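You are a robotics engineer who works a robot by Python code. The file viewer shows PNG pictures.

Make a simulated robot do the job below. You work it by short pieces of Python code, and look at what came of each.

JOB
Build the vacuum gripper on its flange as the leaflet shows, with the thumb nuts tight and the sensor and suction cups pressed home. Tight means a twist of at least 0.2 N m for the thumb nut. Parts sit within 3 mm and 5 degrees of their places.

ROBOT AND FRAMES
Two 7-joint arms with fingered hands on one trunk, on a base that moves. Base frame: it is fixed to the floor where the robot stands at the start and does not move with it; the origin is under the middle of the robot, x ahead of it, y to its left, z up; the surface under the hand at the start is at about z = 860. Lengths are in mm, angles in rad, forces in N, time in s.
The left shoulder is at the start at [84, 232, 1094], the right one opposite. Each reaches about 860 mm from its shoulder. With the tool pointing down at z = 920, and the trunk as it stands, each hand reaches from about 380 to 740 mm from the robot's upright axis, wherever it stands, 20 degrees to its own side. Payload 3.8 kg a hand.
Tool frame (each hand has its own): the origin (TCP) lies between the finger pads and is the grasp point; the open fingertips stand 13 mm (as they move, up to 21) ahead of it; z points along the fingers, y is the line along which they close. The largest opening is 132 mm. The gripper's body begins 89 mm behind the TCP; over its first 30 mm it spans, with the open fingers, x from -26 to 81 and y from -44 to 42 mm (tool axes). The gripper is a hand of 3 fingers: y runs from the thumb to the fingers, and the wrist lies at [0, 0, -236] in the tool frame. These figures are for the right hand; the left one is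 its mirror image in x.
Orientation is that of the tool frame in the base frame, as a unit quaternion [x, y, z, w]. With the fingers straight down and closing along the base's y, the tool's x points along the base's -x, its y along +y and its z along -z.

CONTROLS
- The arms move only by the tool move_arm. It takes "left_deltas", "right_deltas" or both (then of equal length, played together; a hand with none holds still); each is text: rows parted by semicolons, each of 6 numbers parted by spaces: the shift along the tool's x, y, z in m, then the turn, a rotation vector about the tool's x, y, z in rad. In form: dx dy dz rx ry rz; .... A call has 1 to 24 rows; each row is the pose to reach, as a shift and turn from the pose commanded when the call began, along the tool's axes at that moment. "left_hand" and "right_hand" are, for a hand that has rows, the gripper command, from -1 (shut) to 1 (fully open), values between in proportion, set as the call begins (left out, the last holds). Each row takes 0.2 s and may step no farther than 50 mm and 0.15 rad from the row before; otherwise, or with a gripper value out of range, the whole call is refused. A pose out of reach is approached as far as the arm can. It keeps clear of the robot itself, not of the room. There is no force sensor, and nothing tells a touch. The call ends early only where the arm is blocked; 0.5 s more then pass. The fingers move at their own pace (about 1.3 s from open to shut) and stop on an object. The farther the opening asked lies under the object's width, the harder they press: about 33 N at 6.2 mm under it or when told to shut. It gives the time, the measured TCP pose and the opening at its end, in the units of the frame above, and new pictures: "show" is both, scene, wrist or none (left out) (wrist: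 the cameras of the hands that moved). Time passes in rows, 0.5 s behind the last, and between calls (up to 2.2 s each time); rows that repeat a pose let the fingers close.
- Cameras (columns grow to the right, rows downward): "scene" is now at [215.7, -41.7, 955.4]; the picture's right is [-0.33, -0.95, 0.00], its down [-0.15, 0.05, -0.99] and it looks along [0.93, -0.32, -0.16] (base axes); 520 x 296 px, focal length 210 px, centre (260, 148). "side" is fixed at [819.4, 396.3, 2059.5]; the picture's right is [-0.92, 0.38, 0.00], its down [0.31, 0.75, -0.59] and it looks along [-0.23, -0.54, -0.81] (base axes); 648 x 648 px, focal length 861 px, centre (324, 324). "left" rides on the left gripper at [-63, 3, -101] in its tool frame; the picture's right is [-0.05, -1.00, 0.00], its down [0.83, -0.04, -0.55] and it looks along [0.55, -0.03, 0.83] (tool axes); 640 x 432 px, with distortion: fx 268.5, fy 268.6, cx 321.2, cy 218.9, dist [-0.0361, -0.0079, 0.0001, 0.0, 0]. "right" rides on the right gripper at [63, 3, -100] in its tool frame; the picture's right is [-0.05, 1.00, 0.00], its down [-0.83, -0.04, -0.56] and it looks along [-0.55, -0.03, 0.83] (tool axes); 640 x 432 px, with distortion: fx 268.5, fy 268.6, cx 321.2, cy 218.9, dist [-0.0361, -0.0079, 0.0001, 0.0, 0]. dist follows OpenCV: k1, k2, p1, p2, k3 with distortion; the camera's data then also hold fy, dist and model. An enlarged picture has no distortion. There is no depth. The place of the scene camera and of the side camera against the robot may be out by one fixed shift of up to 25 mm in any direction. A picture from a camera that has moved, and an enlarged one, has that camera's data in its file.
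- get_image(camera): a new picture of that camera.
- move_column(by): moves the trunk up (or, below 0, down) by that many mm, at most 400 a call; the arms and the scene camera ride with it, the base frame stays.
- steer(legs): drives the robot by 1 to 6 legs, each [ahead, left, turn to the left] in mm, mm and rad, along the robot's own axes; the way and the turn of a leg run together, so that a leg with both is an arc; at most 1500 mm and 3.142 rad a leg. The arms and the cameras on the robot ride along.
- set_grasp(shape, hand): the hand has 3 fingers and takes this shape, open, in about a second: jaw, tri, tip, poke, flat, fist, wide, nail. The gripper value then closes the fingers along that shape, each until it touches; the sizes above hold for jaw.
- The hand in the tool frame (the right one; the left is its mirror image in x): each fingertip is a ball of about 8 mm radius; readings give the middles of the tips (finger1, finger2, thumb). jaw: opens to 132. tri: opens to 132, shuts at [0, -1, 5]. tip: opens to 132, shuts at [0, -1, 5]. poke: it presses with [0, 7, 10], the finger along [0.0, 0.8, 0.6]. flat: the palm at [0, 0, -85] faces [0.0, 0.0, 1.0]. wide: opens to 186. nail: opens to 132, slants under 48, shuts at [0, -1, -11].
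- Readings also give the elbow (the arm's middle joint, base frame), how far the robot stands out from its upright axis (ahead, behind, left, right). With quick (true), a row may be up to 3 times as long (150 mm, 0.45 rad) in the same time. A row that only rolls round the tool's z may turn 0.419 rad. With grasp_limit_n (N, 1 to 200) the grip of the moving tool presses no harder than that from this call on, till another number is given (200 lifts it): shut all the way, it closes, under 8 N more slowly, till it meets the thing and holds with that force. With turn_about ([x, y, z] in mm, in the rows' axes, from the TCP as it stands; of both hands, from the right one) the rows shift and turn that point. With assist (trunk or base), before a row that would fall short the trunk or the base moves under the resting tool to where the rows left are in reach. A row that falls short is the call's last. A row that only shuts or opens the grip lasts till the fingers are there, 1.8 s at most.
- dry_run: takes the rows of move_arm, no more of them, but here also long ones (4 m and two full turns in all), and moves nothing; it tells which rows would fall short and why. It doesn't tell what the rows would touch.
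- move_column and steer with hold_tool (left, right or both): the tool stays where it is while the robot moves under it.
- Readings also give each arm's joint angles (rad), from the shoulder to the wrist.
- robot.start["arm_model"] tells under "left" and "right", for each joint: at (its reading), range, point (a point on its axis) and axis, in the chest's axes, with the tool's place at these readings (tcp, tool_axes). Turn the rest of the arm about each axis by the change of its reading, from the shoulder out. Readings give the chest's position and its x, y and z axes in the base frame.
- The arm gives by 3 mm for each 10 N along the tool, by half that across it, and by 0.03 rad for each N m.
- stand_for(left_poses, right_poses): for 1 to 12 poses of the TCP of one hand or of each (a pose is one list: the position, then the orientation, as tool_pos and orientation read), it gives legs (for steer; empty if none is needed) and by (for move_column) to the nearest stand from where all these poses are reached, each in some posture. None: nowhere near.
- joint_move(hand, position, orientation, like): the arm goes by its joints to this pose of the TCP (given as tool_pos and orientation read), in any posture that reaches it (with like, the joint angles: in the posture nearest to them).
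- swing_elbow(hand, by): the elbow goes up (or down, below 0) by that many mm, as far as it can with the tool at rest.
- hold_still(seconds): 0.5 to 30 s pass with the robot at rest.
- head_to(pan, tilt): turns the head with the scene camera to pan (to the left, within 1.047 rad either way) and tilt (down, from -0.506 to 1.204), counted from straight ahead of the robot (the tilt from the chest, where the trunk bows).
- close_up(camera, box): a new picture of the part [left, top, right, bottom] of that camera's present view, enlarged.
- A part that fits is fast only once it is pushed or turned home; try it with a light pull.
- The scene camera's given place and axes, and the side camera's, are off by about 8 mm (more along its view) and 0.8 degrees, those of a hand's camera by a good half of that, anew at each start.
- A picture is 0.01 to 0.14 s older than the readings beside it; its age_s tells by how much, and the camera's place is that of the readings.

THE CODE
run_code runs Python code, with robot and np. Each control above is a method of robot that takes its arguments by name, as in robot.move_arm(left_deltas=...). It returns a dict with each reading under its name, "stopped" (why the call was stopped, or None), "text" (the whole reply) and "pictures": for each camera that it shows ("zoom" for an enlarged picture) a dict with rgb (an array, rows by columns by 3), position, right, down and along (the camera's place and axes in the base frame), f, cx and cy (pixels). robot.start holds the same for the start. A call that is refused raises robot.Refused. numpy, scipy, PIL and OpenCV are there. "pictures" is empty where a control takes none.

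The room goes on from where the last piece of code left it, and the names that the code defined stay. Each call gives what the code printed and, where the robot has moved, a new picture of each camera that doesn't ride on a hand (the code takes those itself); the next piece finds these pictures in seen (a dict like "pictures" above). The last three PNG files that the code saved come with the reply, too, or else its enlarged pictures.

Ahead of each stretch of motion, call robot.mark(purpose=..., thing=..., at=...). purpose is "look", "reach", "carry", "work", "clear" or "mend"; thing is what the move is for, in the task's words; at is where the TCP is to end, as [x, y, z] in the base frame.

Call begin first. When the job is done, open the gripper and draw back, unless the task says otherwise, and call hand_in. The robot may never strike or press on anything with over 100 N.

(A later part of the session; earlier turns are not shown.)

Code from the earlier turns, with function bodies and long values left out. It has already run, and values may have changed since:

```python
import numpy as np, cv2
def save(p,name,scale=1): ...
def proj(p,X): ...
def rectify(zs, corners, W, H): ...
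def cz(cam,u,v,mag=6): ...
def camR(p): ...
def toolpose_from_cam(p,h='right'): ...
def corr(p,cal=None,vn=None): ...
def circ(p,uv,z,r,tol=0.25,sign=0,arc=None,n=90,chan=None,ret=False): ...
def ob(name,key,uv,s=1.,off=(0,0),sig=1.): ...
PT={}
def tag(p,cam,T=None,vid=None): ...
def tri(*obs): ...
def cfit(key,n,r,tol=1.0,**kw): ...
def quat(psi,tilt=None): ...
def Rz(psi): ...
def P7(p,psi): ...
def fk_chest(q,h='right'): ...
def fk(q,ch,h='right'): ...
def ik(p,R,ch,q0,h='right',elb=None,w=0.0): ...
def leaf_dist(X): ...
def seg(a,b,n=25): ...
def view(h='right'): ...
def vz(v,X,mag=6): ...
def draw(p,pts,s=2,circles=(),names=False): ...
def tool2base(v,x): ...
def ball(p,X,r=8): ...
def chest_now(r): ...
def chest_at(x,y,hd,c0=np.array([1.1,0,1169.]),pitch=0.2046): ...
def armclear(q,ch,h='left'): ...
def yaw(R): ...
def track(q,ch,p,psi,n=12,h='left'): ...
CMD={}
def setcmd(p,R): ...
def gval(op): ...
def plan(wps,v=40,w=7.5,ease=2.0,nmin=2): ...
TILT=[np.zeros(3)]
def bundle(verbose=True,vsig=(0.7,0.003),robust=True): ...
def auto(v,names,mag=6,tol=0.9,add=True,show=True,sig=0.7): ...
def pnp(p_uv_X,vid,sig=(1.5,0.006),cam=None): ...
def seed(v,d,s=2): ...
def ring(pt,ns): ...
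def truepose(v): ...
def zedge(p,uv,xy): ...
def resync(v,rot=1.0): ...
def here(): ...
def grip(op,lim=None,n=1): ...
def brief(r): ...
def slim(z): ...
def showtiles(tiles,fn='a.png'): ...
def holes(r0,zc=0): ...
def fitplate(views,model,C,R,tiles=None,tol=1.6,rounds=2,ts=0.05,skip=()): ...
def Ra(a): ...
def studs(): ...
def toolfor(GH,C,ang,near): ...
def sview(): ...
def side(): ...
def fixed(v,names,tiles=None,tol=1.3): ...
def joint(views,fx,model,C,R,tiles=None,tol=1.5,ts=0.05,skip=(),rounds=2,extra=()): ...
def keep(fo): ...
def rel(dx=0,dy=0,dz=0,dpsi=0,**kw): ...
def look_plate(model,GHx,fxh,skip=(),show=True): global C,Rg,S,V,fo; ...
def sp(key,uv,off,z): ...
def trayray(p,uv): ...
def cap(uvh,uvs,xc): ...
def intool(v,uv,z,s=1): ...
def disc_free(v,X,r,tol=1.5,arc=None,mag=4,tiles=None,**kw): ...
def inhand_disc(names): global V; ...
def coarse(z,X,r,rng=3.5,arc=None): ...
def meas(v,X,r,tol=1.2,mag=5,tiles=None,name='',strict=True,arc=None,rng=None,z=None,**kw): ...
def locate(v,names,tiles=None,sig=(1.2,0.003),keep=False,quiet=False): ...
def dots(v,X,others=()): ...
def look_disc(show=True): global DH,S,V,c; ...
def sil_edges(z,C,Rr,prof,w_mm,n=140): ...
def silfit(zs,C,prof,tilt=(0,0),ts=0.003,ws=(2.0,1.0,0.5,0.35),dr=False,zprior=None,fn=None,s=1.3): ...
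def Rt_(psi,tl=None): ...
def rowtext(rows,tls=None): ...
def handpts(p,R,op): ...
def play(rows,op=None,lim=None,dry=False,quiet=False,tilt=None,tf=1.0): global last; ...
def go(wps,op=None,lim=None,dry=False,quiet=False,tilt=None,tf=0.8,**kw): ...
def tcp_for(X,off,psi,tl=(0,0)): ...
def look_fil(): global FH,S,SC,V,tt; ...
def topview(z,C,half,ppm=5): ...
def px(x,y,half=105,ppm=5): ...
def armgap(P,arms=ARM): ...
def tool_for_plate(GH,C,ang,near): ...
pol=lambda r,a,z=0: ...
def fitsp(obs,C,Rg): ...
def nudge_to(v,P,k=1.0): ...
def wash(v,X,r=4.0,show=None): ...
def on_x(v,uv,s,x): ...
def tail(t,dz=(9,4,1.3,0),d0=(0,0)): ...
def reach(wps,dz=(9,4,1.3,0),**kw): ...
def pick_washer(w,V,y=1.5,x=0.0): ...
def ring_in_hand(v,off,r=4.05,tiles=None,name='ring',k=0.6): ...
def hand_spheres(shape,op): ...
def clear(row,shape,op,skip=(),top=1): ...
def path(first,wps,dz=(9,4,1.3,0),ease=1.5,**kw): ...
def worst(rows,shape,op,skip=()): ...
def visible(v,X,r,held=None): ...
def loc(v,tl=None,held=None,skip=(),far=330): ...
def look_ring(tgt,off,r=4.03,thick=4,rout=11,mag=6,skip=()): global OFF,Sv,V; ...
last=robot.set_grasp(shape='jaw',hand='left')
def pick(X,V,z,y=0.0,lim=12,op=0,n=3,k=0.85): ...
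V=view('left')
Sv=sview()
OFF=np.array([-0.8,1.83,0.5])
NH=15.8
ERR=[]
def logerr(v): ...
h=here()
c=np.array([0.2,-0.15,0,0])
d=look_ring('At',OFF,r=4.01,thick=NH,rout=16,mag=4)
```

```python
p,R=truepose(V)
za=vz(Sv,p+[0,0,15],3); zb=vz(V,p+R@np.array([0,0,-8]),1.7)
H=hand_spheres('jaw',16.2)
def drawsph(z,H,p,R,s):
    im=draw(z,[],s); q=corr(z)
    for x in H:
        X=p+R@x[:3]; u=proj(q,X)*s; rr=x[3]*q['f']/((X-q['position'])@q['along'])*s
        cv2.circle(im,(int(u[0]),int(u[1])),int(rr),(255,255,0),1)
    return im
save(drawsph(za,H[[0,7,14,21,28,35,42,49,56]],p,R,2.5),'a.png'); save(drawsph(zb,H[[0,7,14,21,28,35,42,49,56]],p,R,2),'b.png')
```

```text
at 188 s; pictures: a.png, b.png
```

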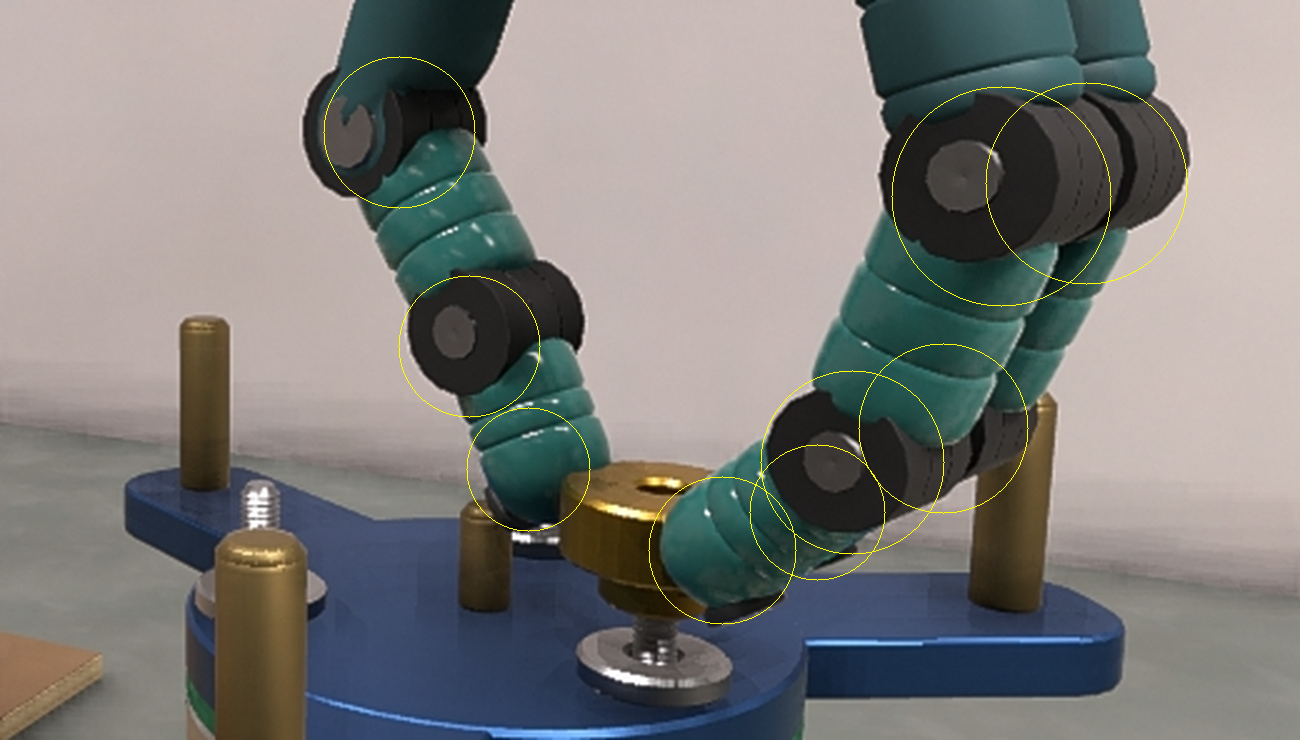

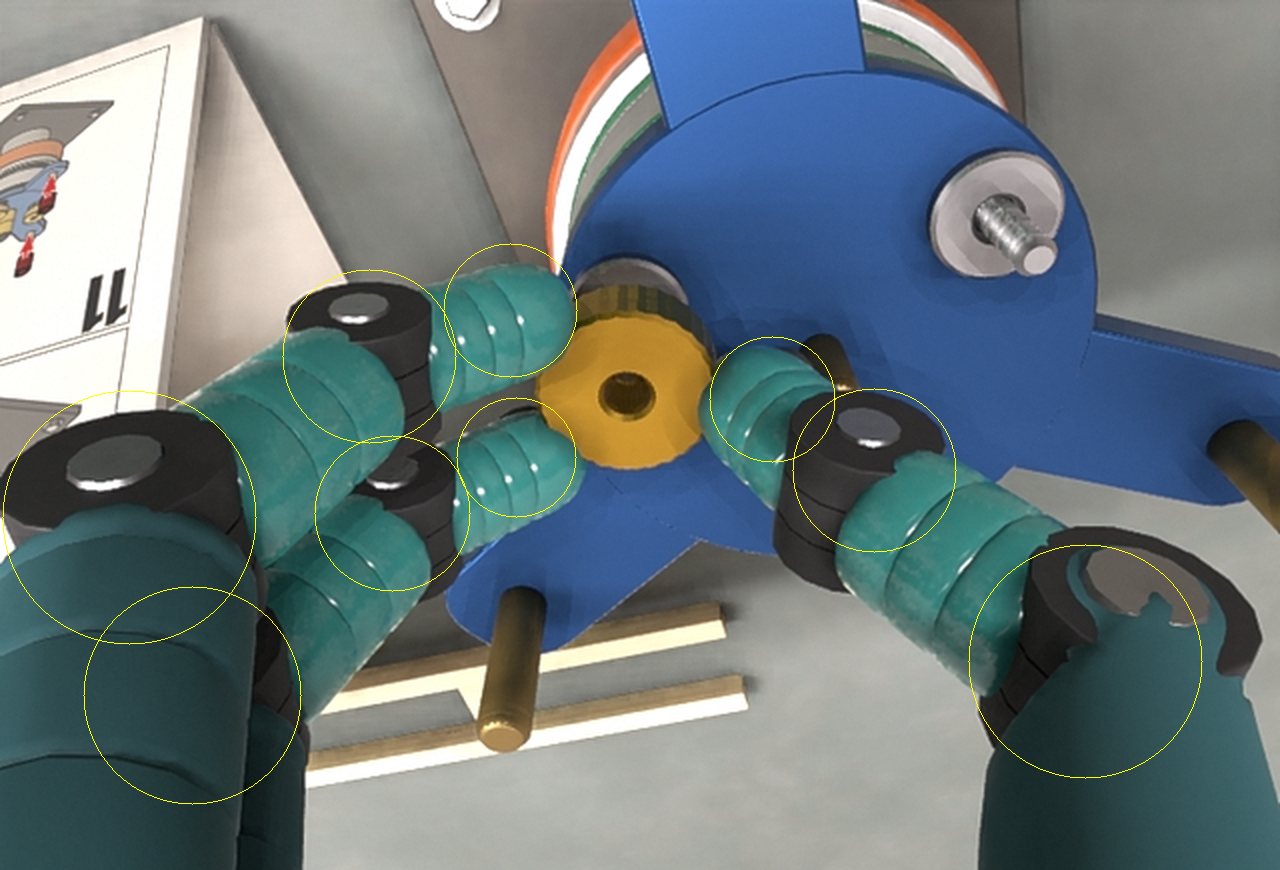

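```python
h=here()
play([h+[0,0,-z,0] for z in(1.2,2.4,3.6)])
d=look_ring('At',OFF,r=4.01,thick=NH,rout=16,mag=4); logerr(V)
```

```text
t 188.5 pos [398.4, -388.3, 1010.7] cmd [ 400.  -388.9 1008.6] psi 150.0/150.0 lean [-4. -1.] open 16.2 tips [[-12.4, 15.5, 6.3], [11.4, 14.6, 4.6], [0.7, -18.7, 4.4]]
   q [ 1.71  1.16 -1.25  2.11 -1.37  1.54  2.79] elbow [419.8, -90.3, 1248.5] leaf 180  
located ['Ct', 'e3', 'e4'] corr [ 0.7  -0.89  0.19] [-1.02 -1.83 -0.84] rms 0.25 pos [ 397.64 -386.24 1009.3 ] psi 149.93 lean [-2.22  0.85] cmd [ 400.05 -388.91 1008.65  150.  ]
in hand [-1.18  2.09 -0.21] r 4.00 res 0.02 | bottom centre minus target [ -0.38   0.41 -10.83]
at 189 s; pictures: scene, side, b.png, a.png
```

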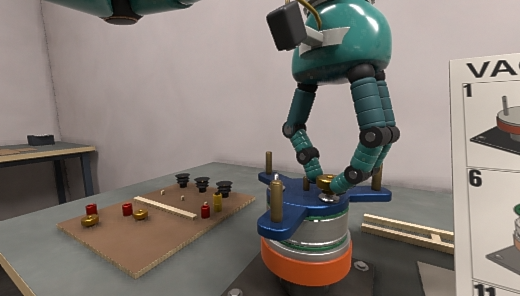

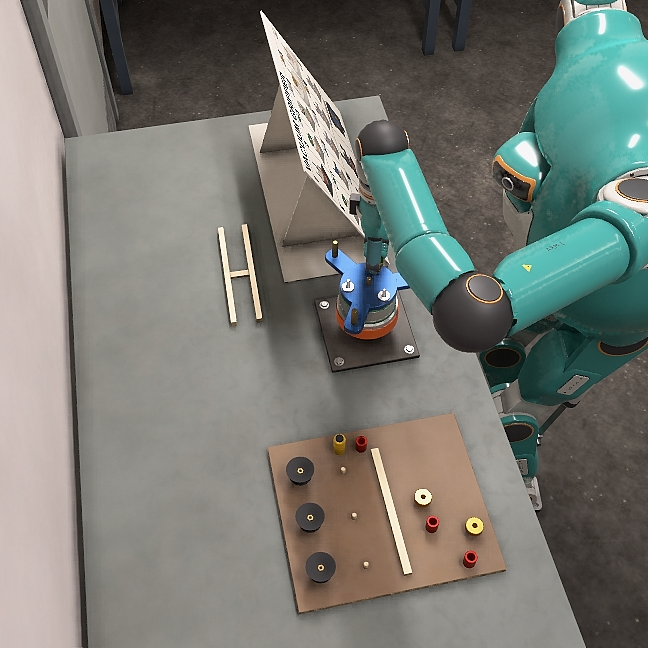

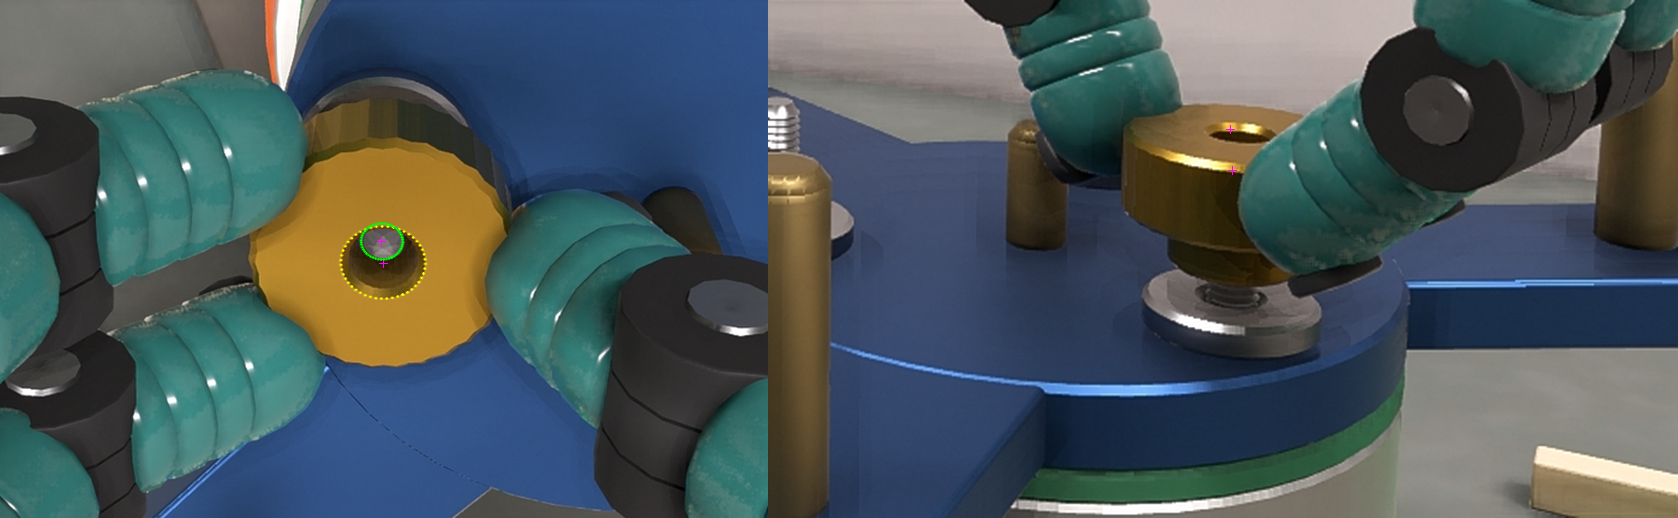

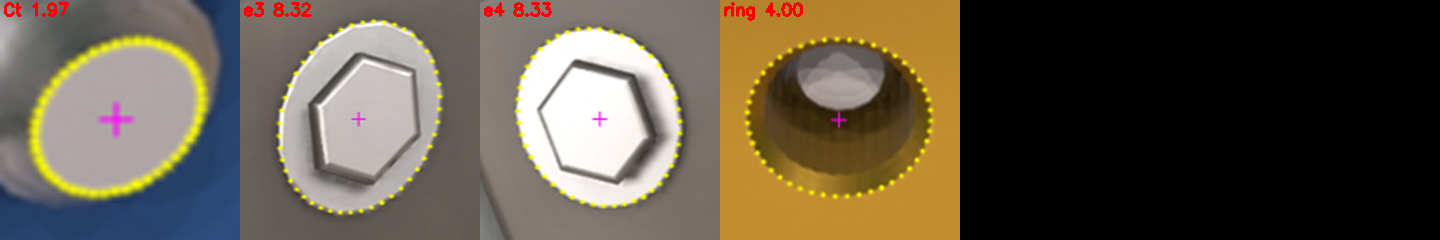

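```python
robot.mark(purpose='work',thing='thumb nut',at=[398,-388,1005])
AX=np.array([1.3,1.5,0])
def turn_rows(dpsi,dzs,e,n):
    h=here(); e=np.r_[e[0],e[1],0]; c=h[:3]+Rz(h[3])@e; out=[]
    for i in range(1,n+1):
        ps=h[3]+dpsi*i/n; out.append(np.r_[c-Rz(ps)@e+[0,0,np.interp(i/n,np.linspace(0,1,len(dzs)),dzs)],ps])
    return out
E=np.array([-1.8,0.6])
play(turn_rows(-66,[0,0,-0.5,-2.0,-3.0],E,8))
d=look_ring('At',OFF,r=4.01,thick=NH,rout=16,mag=4); logerr(V); print(ERR[-1])
```

```text
t 190.5 pos [396.3, -390.1, 1010.1] cmd [ 398.6 -390.4 1005.6] psi 83.9/84.0 lean [-2. -4.] open 16.3 tips [[-12.3, 16.2, 4.9], [12.5, 13.6, 5.0], [0.7, -18.7, 4.4]]
   q [ 1.66  1.14 -1.19  2.11 -1.39  1.58  1.65] elbow [423.8, -90.7, 1234.0] leaf 179  
located ['Bt', 'Ct'] corr [-1.59 -0.3  -0.91] [-0.1   0.37  1.01] rms 0.06 pos [ 397.89 -388.44 1008.37] psi 84.02 lean [ 0.41 -3.41] cmd [ 398.6  -390.38 1005.65   84.  ]
in hand [-0.54  2.01 -0.35] r 4.02 res 0.02 | bottom centre minus target [  0.     0.18 -11.63]
[ 398.6  -390.38 1005.65   84.     -0.71    1.95    2.72]
at 190 s; pictures: scene, side, b.png, a.png
```

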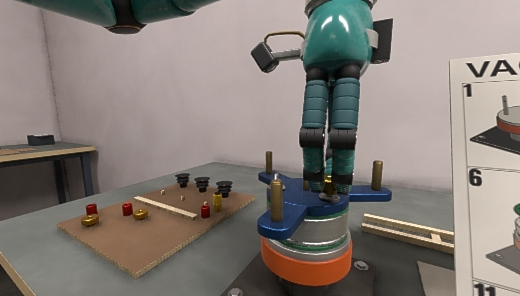

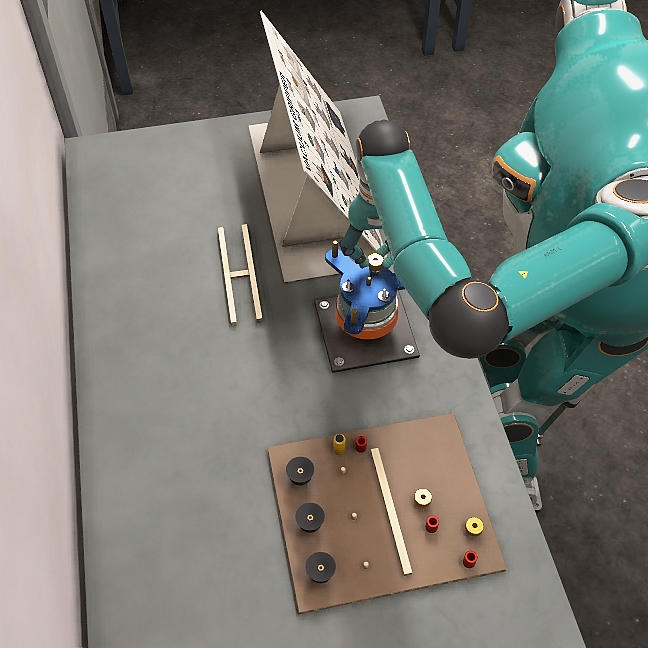

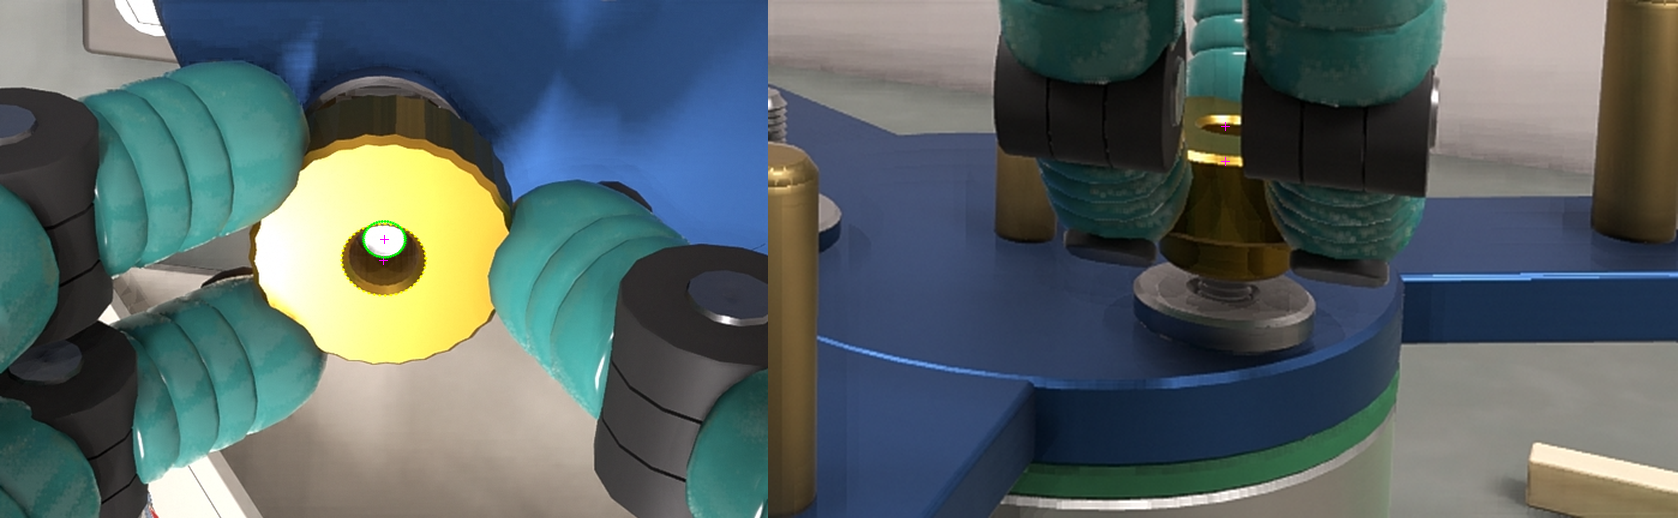

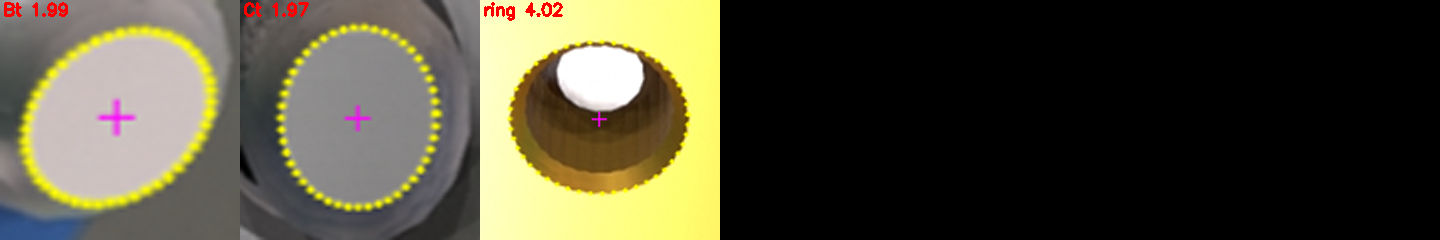

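```python
def spin(dpsi,e=None,op=None,lim=None,step=23.5,pre=0,soft=True,quiet=False):
    """pure roll about the point e of the tool"""
    global last
    n=int(np.ceil(abs(dpsi)/step+(1 if soft else 0))); sp=np.ones(n)
    if soft and n>2: sp[0]=sp[-1]=0.5
    a=np.r_[np.zeros(pre),np.cumsum(sp)/sp.sum()*dpsi]
    assert np.abs(np.diff(np.r_[0,a])).max()<=24.0
    kw={}
    if e is not None: kw['turn_about']=[float(e[0]),float(e[1]),0.0]
    if op is not None: kw['left_hand']=gval(op)
    if lim is not None: kw['grasp_limit_n']=lim
    r=robot.move_arm(left_deltas='; '.join('0 0 0 0 0 %.5f'%np.radians(-x) for x in a),**kw); last=r
    if op is not None: CMD['open']=op
    ee=np.r_[e[0],e[1],0] if e is not None else np.zeros(3); ps=CMD['psi']+dpsi
    setcmd(CMD['p']+Rz(CMD['psi'])@ee-Rz(ps)@ee,Rz(ps)); CMD['psi']=ps
    if not quiet or r['stopped']: brief(r)
    if r['stopped']: raise RuntimeError('stopped: '+str(r['stopped']))
    return r
print(TILT, min(leaf_dist(handpts(CMD['p'],Rz(a),20)).min() for a in range(-180,180,10)))
E=np.array([-1.8,0.5])
spin(-258,E,step=18)
d=look_ring('At',OFF,r=4.01,thick=NH,rout=16,mag=4); logerr(V); print(ERR[-1])
```

```text
[array([0., 0., 0.])] 22.668697188646856
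t 194.0 pos [397.2, -388.7, 1007.9] cmd [ 400.  -387.9 1005.6] psi -173.9/-174.0 lean [ 2. -4.] open 16.8 tips [[-12.3, 16.2, 4.9], [12.5, 13.6, 5.0], [0.7, -18.7, 4.4]]
   q [ 1.5   1.09 -0.98  2.11 -1.45  1.72 -2.83] elbow [428.2, -95.3, 1195.8] leaf 180  
located ['Bt', 'e4'] corr [ 0.59 -1.39 -0.91] [-1.18 -0.87  0.62] rms 0.13 pos [ 396.56 -386.44 1007.58] psi -173.99 lean [ 1.22 -2.38] cmd [ 400.03 -387.85 1005.65 -174.  ]
in hand [-1.1   1.37 -0.78] r 4.04 res 0.02 | bottom centre minus target [ -0.34  -0.05 -11.98]
[ 400.03 -387.85 1005.65 -174.     -3.47    1.41    1.93]
at 194 s; pictures: scene, side, b.png, a.png
```

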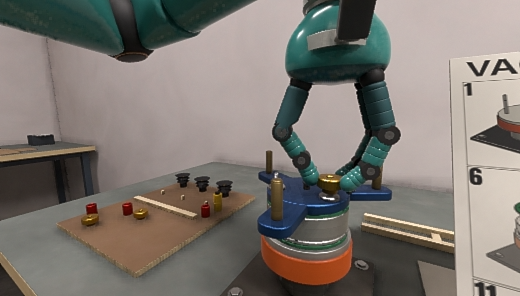

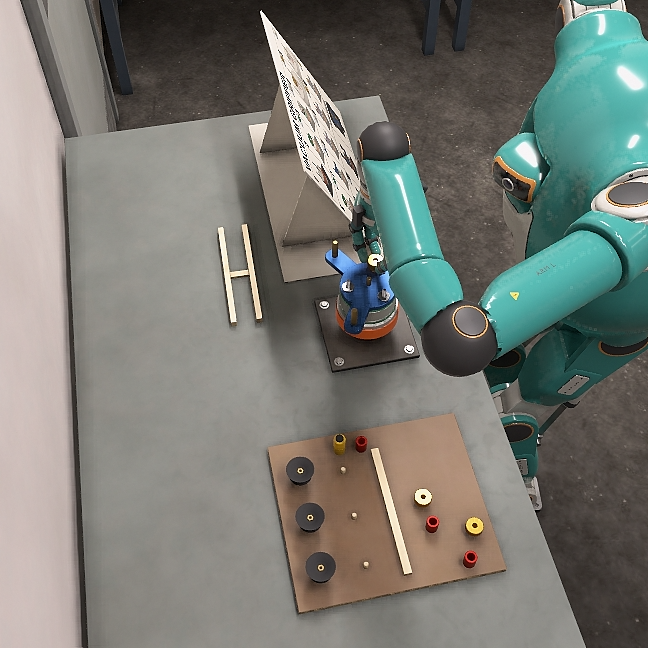

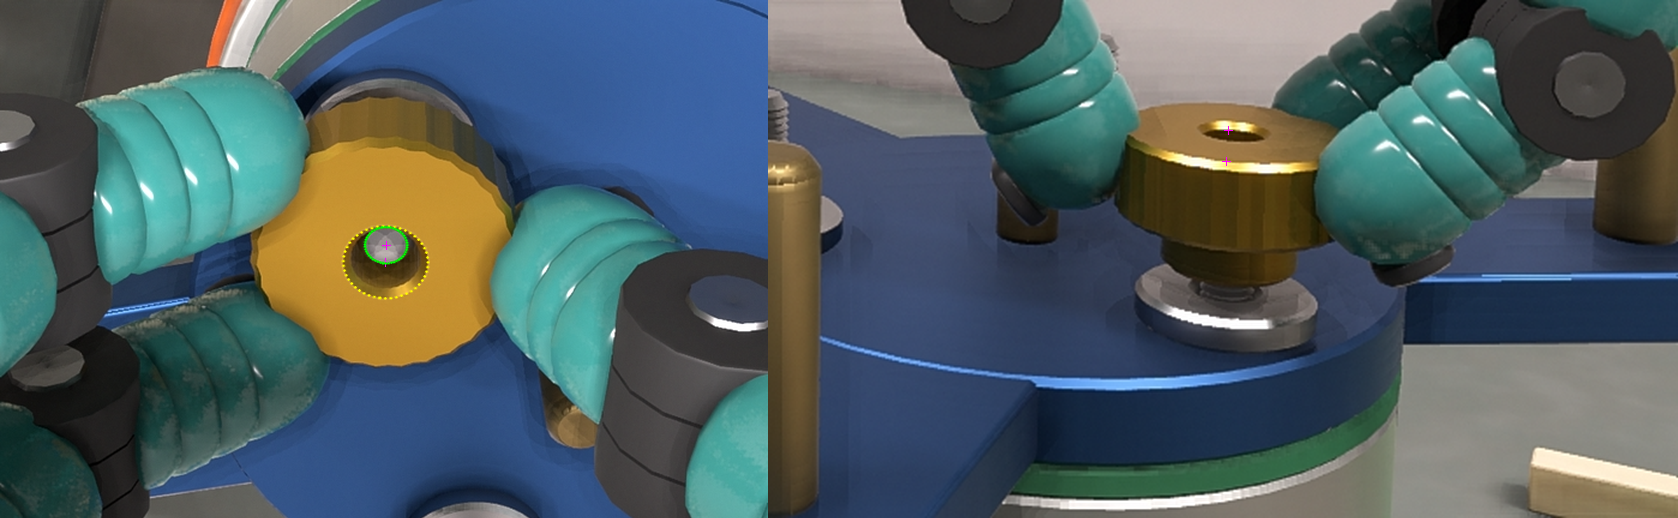

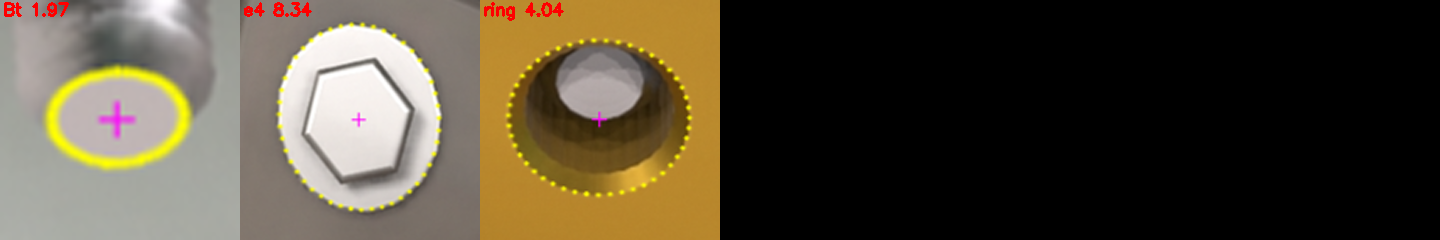

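```python
def nut_depth(v,stud,tl=None):
    """how far the stud's tip lies under the nut's top, from the two circles in one picture"""
    z=vz(v,PT[stud]+[0,0,1.5],6); o=corr(v)['position']; dep=NUTD.get(stud,3.0)
    for it in range(2):
        a=meas(v,PT[stud],2.0,strict=False,rng=1.5,z=z,tiles=tl if it else None,name='tip')
        b=meas(v,PT[stud]+[0,0,dep],4.02,strict=False,rng=1.5,z=z,tiles=tl if it else None,name='ring')
        u=(o-a['C'])[:2]; L=np.linalg.norm(u); s=(b['C']-a['C'])[:2]@u/L
        dep=dep-s*(o[2]-b['C'][2])/L
    NUTD[stud]=dep; return dep
NUTD={}
def rewind(xy,z,psi,op=28,lift=1013.5):
    """let go, rise over the centre pin, roll back and come down round the nut"""
    h=here(); n=int(np.ceil(abs(psi-h[3])/23.5)); zt=max(lift,h[2])
    rows=[h,np.r_[xy,zt,h[3]+6]]+[np.r_[xy,zt,a] for a in np.linspace(h[3]+6,psi-5,n+1)[1:]]+[np.r_[xy,z+1.5,psi],np.r_[xy,z,psi]]
    return play(rows,op=op)
tl=[]; print('depth',nut_depth(V,'At',tl)); showtiles(tl)
XYA=PT['At'][:2]-[-2.0,0.5]
rewind(XYA,1004.6+NUTD['At']-0.2,112)
V=view('left'); tl=[]; loc(V,tl,[1.3,1.5,6,16]); logerr(V); p,R=truepose(V); print('stud in tool',R.T@(PT['At']-p),'depth',nut_depth(V,'At',tl)); showtiles(tl)
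save(vz(V,p,3),'b.png',1.5)
```

```text
depth 3.2037233212577254
t 198.3 pos [395.2, -388.2, 1009.1] cmd [ 397.9 -388.4 1007.6] psi 112.0/112.0 lean [ 3. -2.] open 27.1 tips [[-12.0, 21.2, 6.0], [11.5, 21.7, 5.0], [-0.5, -23.3, 4.1]]
   q [ 1.71  1.16 -1.25  2.12 -1.37  1.54  2.14] elbow [421.0, -90.8, 1248.6] leaf 181  
located ['Bt', 'Ct'] corr [ 0.75 -1.13 -0.78] [ 0.21  0.63 -1.24] rms 0.12 pos [ 396.04 -386.5  1008.64] psi 111.81 lean [ 1.09 -1.33] cmd [ 397.95 -388.37 1007.6   112.  ]
stud in tool [1.24 0.59 4.09] depth 3.198903684043269
at 198 s; pictures: scene, side, a.png, b.png
```

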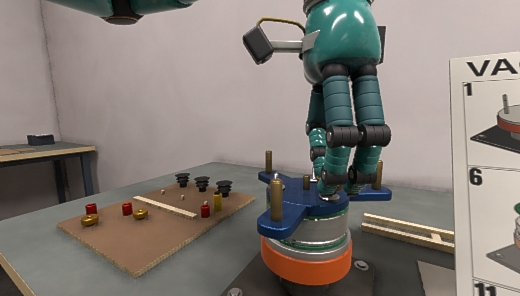

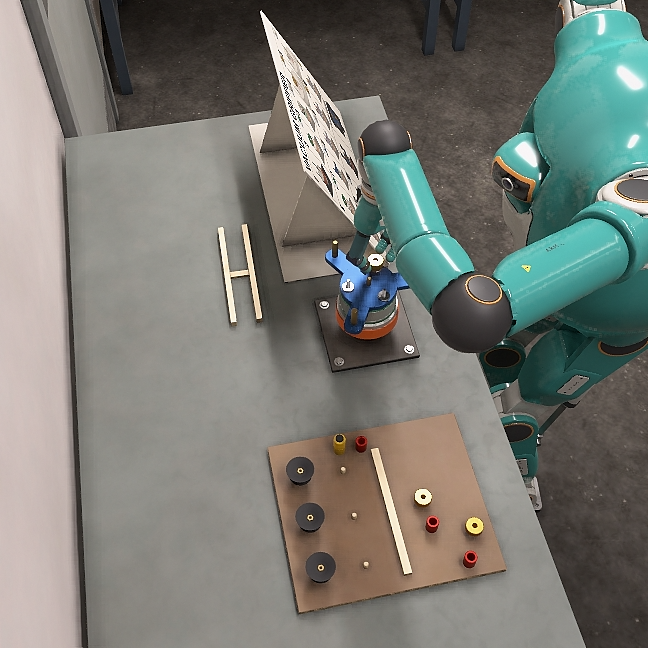

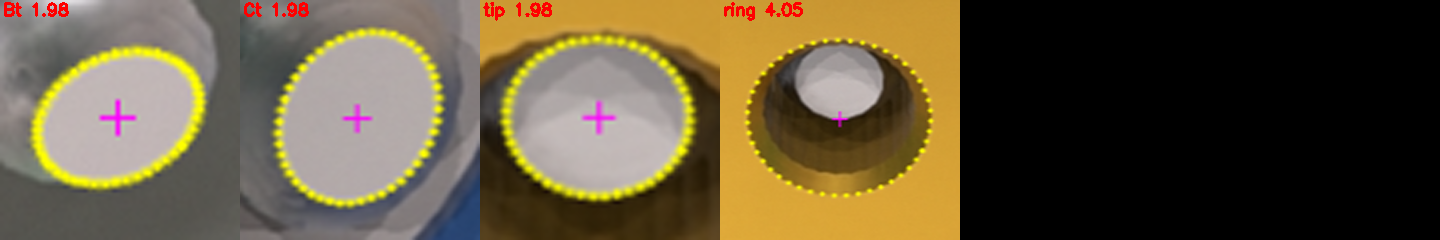

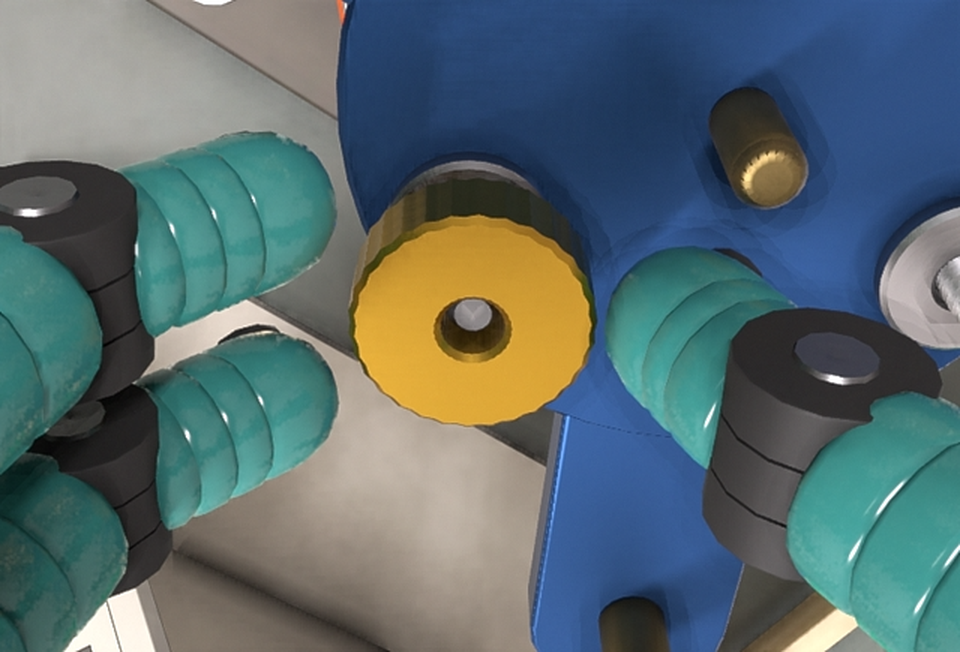

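```python
def stroke(dpsi,lim=14,shift=(0,0,0),step=21):
    h=here()+np.r_[shift,0]; n=int(np.ceil(abs(dpsi)/step+1)); sp=np.ones(n); sp[0]=sp[-1]=0.5
    return play([h,h]+[h+[0,0,0,a] for a in np.cumsum(sp)/sp.sum()*dpsi],op=0,lim=lim)
def check(stud,mag=4):
    global V,Sv
    V=view('left'); tl=[]; loc(V,tl,[1.3,1.5,6,16]); logerr(V); p,R=truepose(V); print('stud in tool',R.T@(PT[stud]-p),'depth %.2f'%nut_depth(V,stud,tl),'err',ERR[-1][4:]); showtiles(tl)
    Sv=sview(); X=PT[stud]
    save(np.hstack([draw(vz(V,X,mag),[],1.2)[:518],draw(vz(Sv,X-[0,0,8],6),[],1.2*432/296)[:518]]),'b.png')
XYA=XYA+(Rz(112)@np.array([0,-0.5,0]))[:2]
stroke(-286,shift=np.r_[XYA-CMD['p'][:2],-1.1])
check('At')
```

```text
t 202.1 pos [394.3, -387.6, 1007.9] cmd [ 398.4 -388.2 1006.5] psi -174.2/-174.0 lean [0. 0.] open 16.3 tips [[-12.1, 16.0, 5.3], [11.7, 15.3, 4.4], [-0.4, -18.3, 3.4]]
   q [ 1.51  1.09 -1.    2.12 -1.44  1.71 -2.83] elbow [428.9, -95.4, 1199.5] leaf 180  
located ['Bt', 'e4'] corr [ 0.61 -0.25 -0.3 ] [-1.66 -0.95  1.42] rms 0.17 pos [ 394.26 -385.92 1005.86] psi -174.38 lean [0.29 0.51] cmd [ 398.41 -388.18 1006.5  -174.  ]
stud in tool [1.49 2.11 1.31] depth 2.43 err [-4.16  2.26 -0.64]
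at 202 s; pictures: scene, side, a.png, b.png
```

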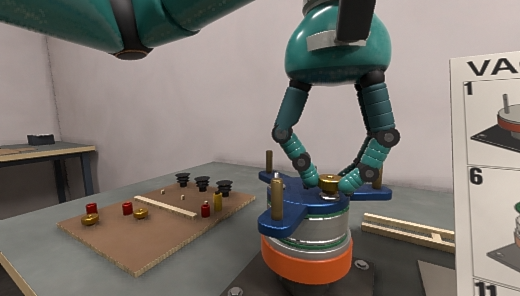

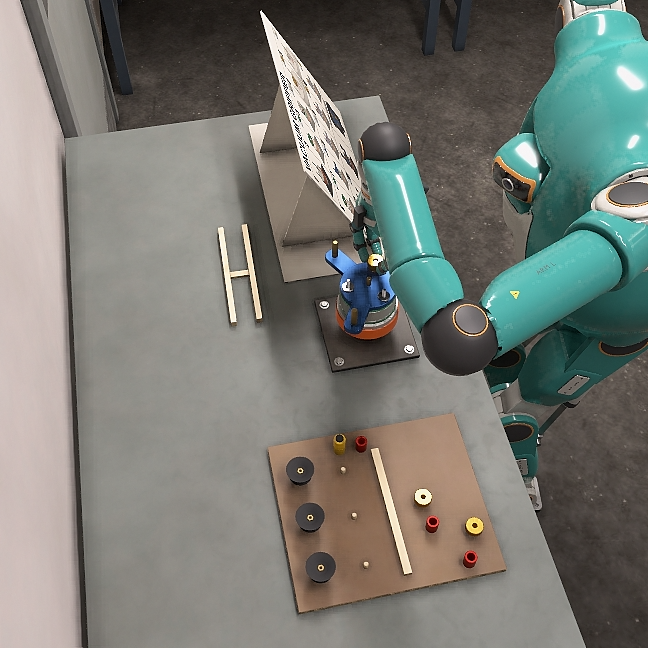

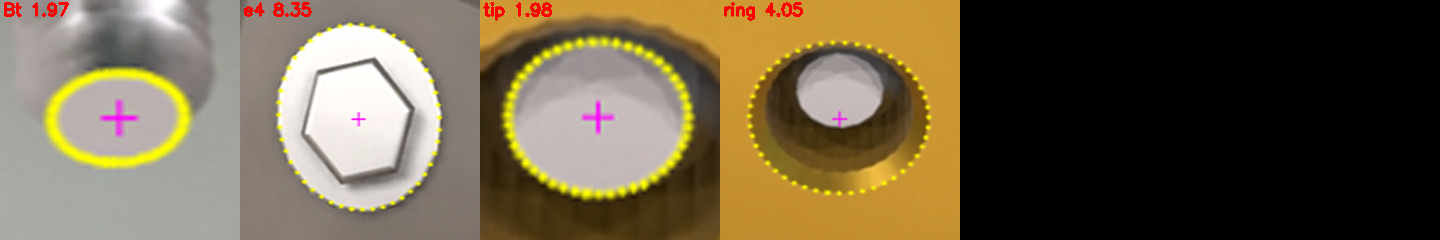

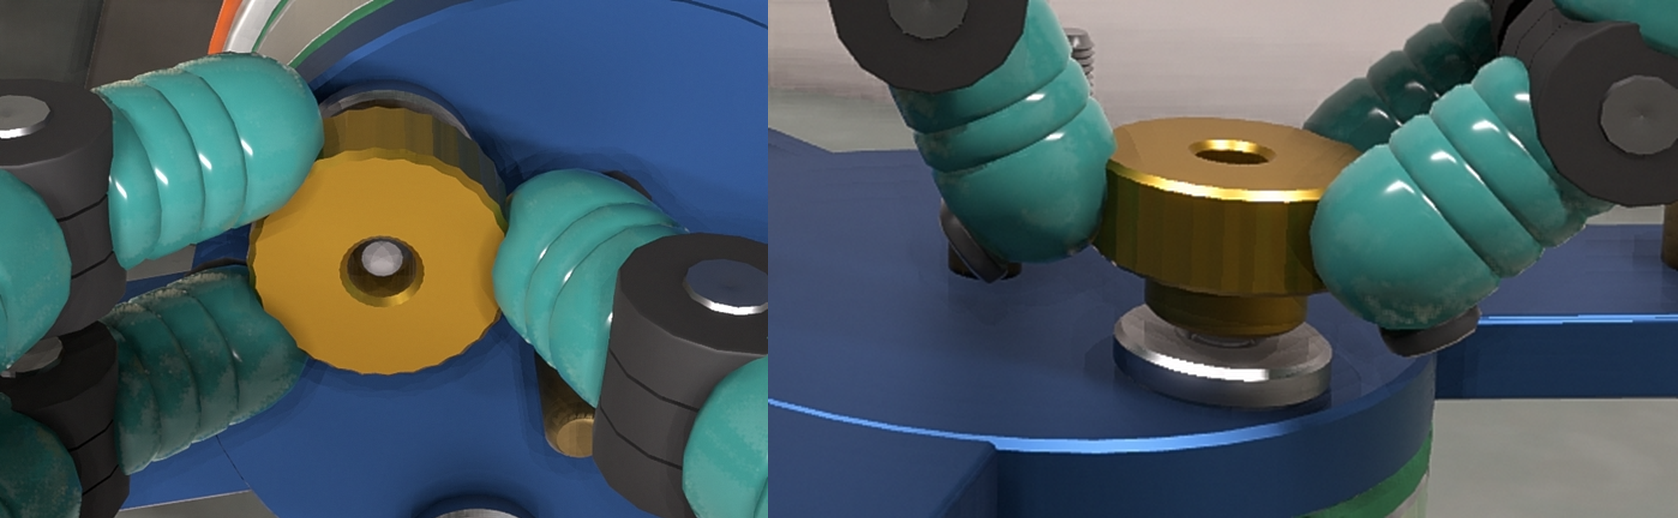

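```python
XYA=np.array([398.4,-388.4])
rewind(XYA,1006.0,112,op=29); stroke(-286); check('At')
z=vz(Sv,PT['At']-[0,0,12],6); a=PT['At'].copy()
save(draw(z,[],3,[(np.r_[a[:2],989.3],9.3,(0,255,0)),(np.r_[a[:2],989.3],7.3),(np.r_[a[:2],1004.55+NUTD['At']],4.02)])[130:680,480:1080],'c.png',2)
```

```text
t 206.7 pos [397.7, -387.3, 1008.9] cmd [ 398.4 -388.4 1006. ] psi 112.2/112.0 lean [-4.  1.] open 28.3 tips [[-12.2, 22.5, 4.7], [11.4, 21.3, 4.4], [0.5, -23.8, 4.7]]
   q [ 1.73  1.17 -1.29  2.12 -1.36  1.52  2.12] elbow [418.5, -91.2, 1256.5] leaf 179  
t 211.2 pos [395.3, -386.5, 1008.2] cmd [ 398.4 -388.4 1006. ] psi -174.3/-174.0 lean [-2.  4.] open 18.5 tips [[-12.1, 16.2, 5.3], [12.2, 15.5, 5.2], [0.1, -17.8, 3.7]]
   q [ 1.52  1.1  -1.02  2.11 -1.44  1.69 -2.85] elbow [425.0, -96.8, 1202.3] leaf 179  
located ['Bt', 'e4'] corr [ 0.03 -0.56 -0.88] [ 0.04 -0.23 -0.14] rms 0.05 pos [ 395.27 -385.53 1005.26] psi -174.43 lean [-4.25  2.82] cmd [ 398.4 -388.4 1006.  -174. ]
stud in tool [0.45 2.4  0.7 ] depth 1.64 err [-3.13  2.87 -0.74]
at 211 s; pictures: scene, side, a.png, b.png, c.png
```

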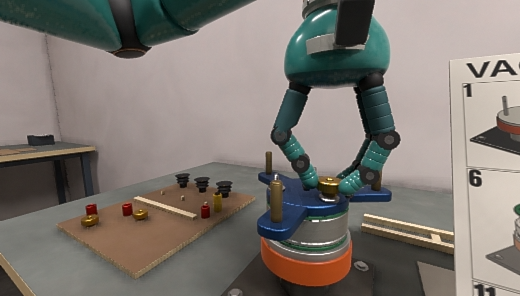

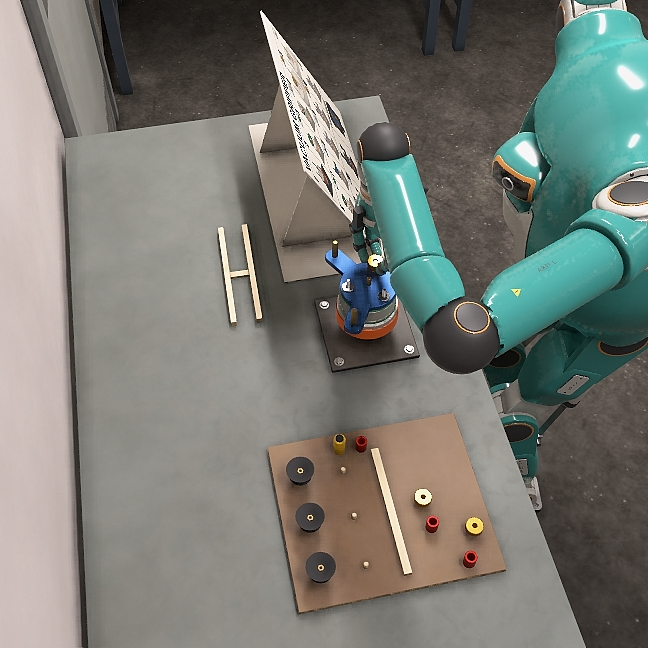

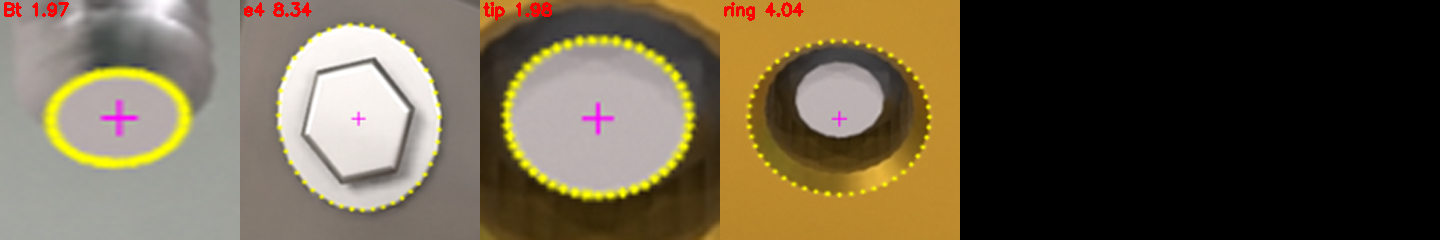

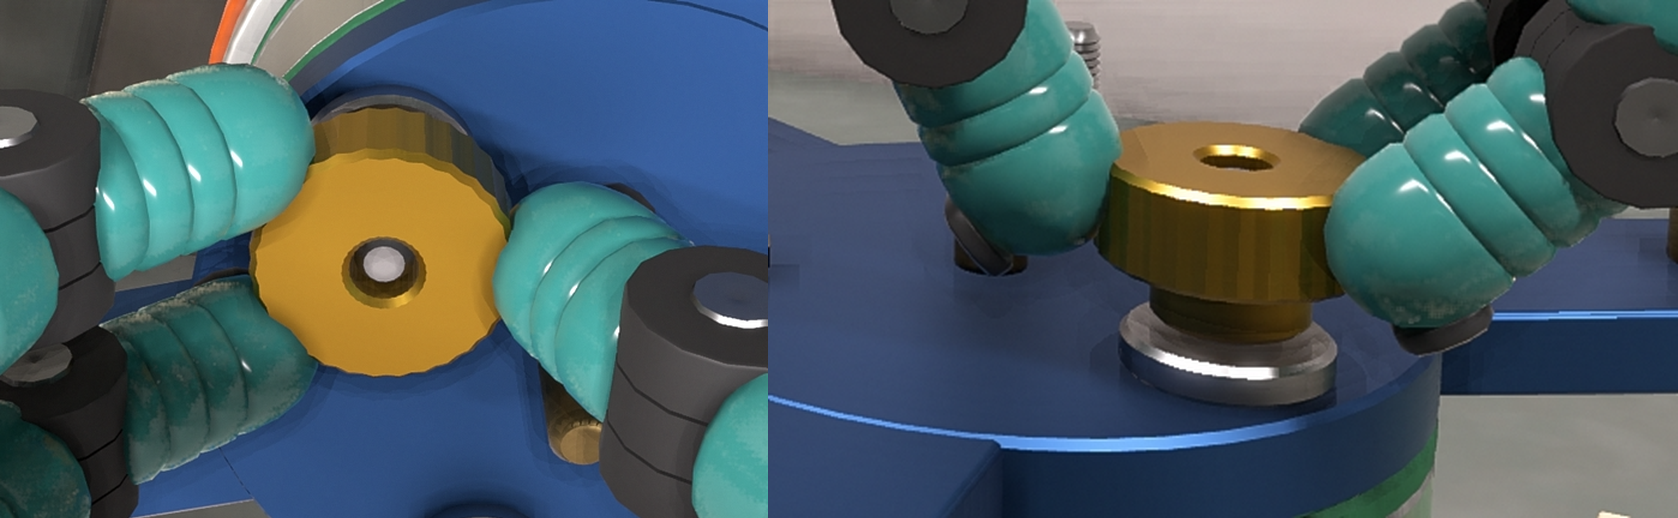

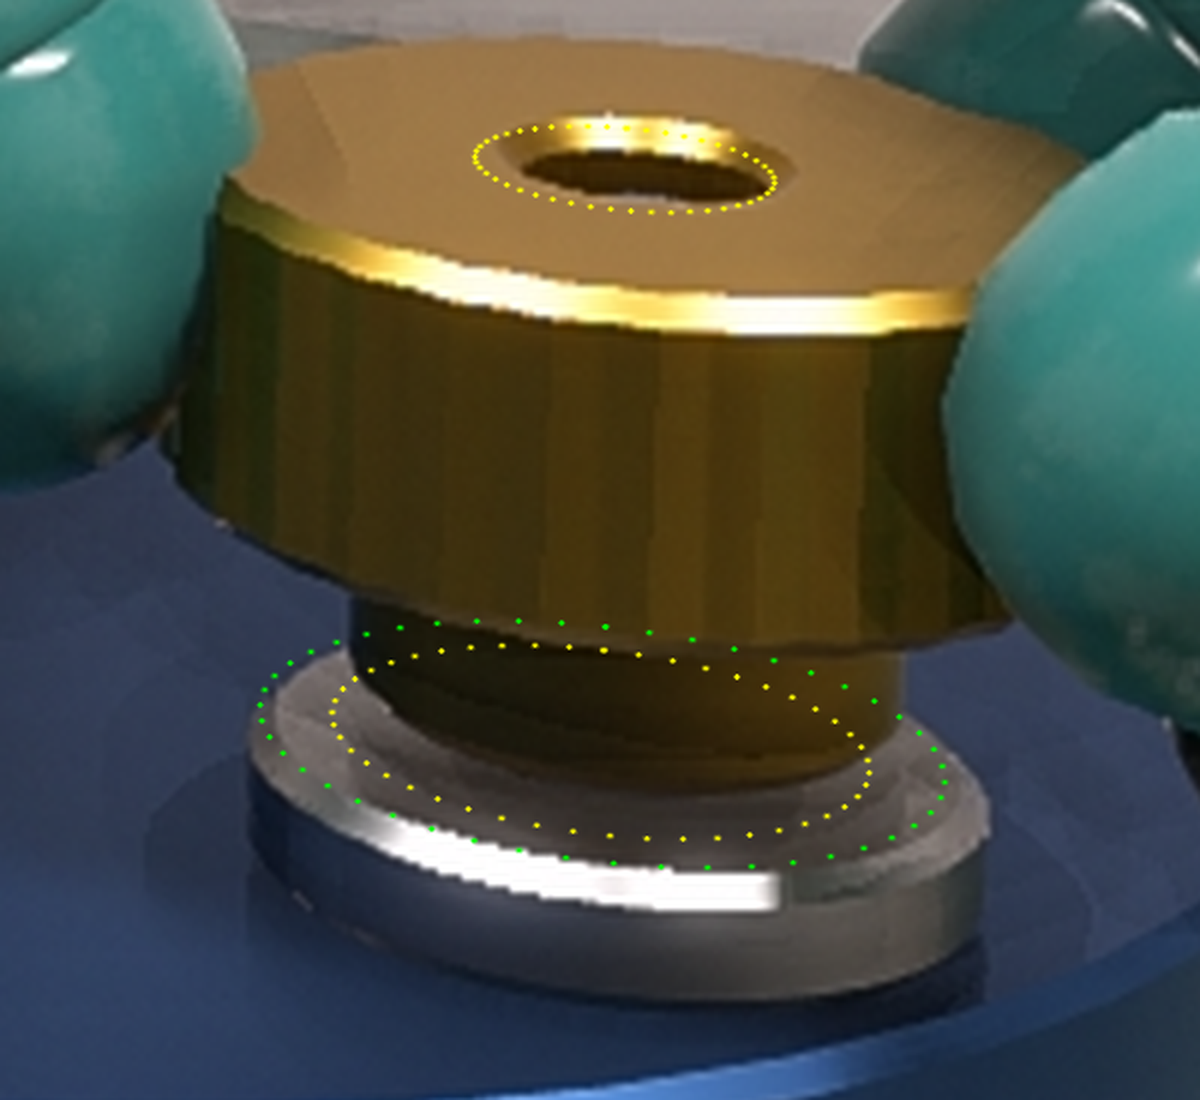

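```python
XYA=np.array([398.0,-388.7])
rewind(XYA,1005.6,112,op=29); stroke(-286); check('At')
```

```text
t 215.6 pos [396.7, -388.2, 1006.6] cmd [ 398.  -388.7 1005.6] psi 112.0/112.0 lean [ 2. -1.] open 28.5 tips [[-12.2, 21.9, 5.4], [12.2, 22.4, 5.7], [0.1, -22.6, 4.0]]
   q [ 1.75  1.17 -1.3   2.12 -1.36  1.51  2.13] elbow [418.6, -89.9, 1255.8] leaf 178  
t 220.3 pos [395.8, -387.6, 1005.9] cmd [ 398.  -388.7 1005.6] psi -174.0/-174.0 lean [-0.  4.] open 17.6 tips [[-12.1, 15.1, 5.2], [11.8, 15.2, 4.8], [0.4, -18.3, 4.2]]
   q [ 1.54  1.1  -1.05  2.12 -1.43  1.67 -2.83] elbow [427.8, -91.6, 1208.5] leaf 177  
located ['Bt', 'e4'] corr [ 0.39 -0.77 -1.11] [-0.92 -0.78  0.66] rms 0.12 pos [ 395.24 -386.37 1003.99] psi -174.09 lean [-3.13  4.33] cmd [ 398.  -388.7 1005.6 -174. ]
stud in tool [ 0.55  1.57 -0.56] depth 0.85 err [-2.76  2.33 -1.61]
at 220 s; pictures: scene, side, a.png, b.png
```

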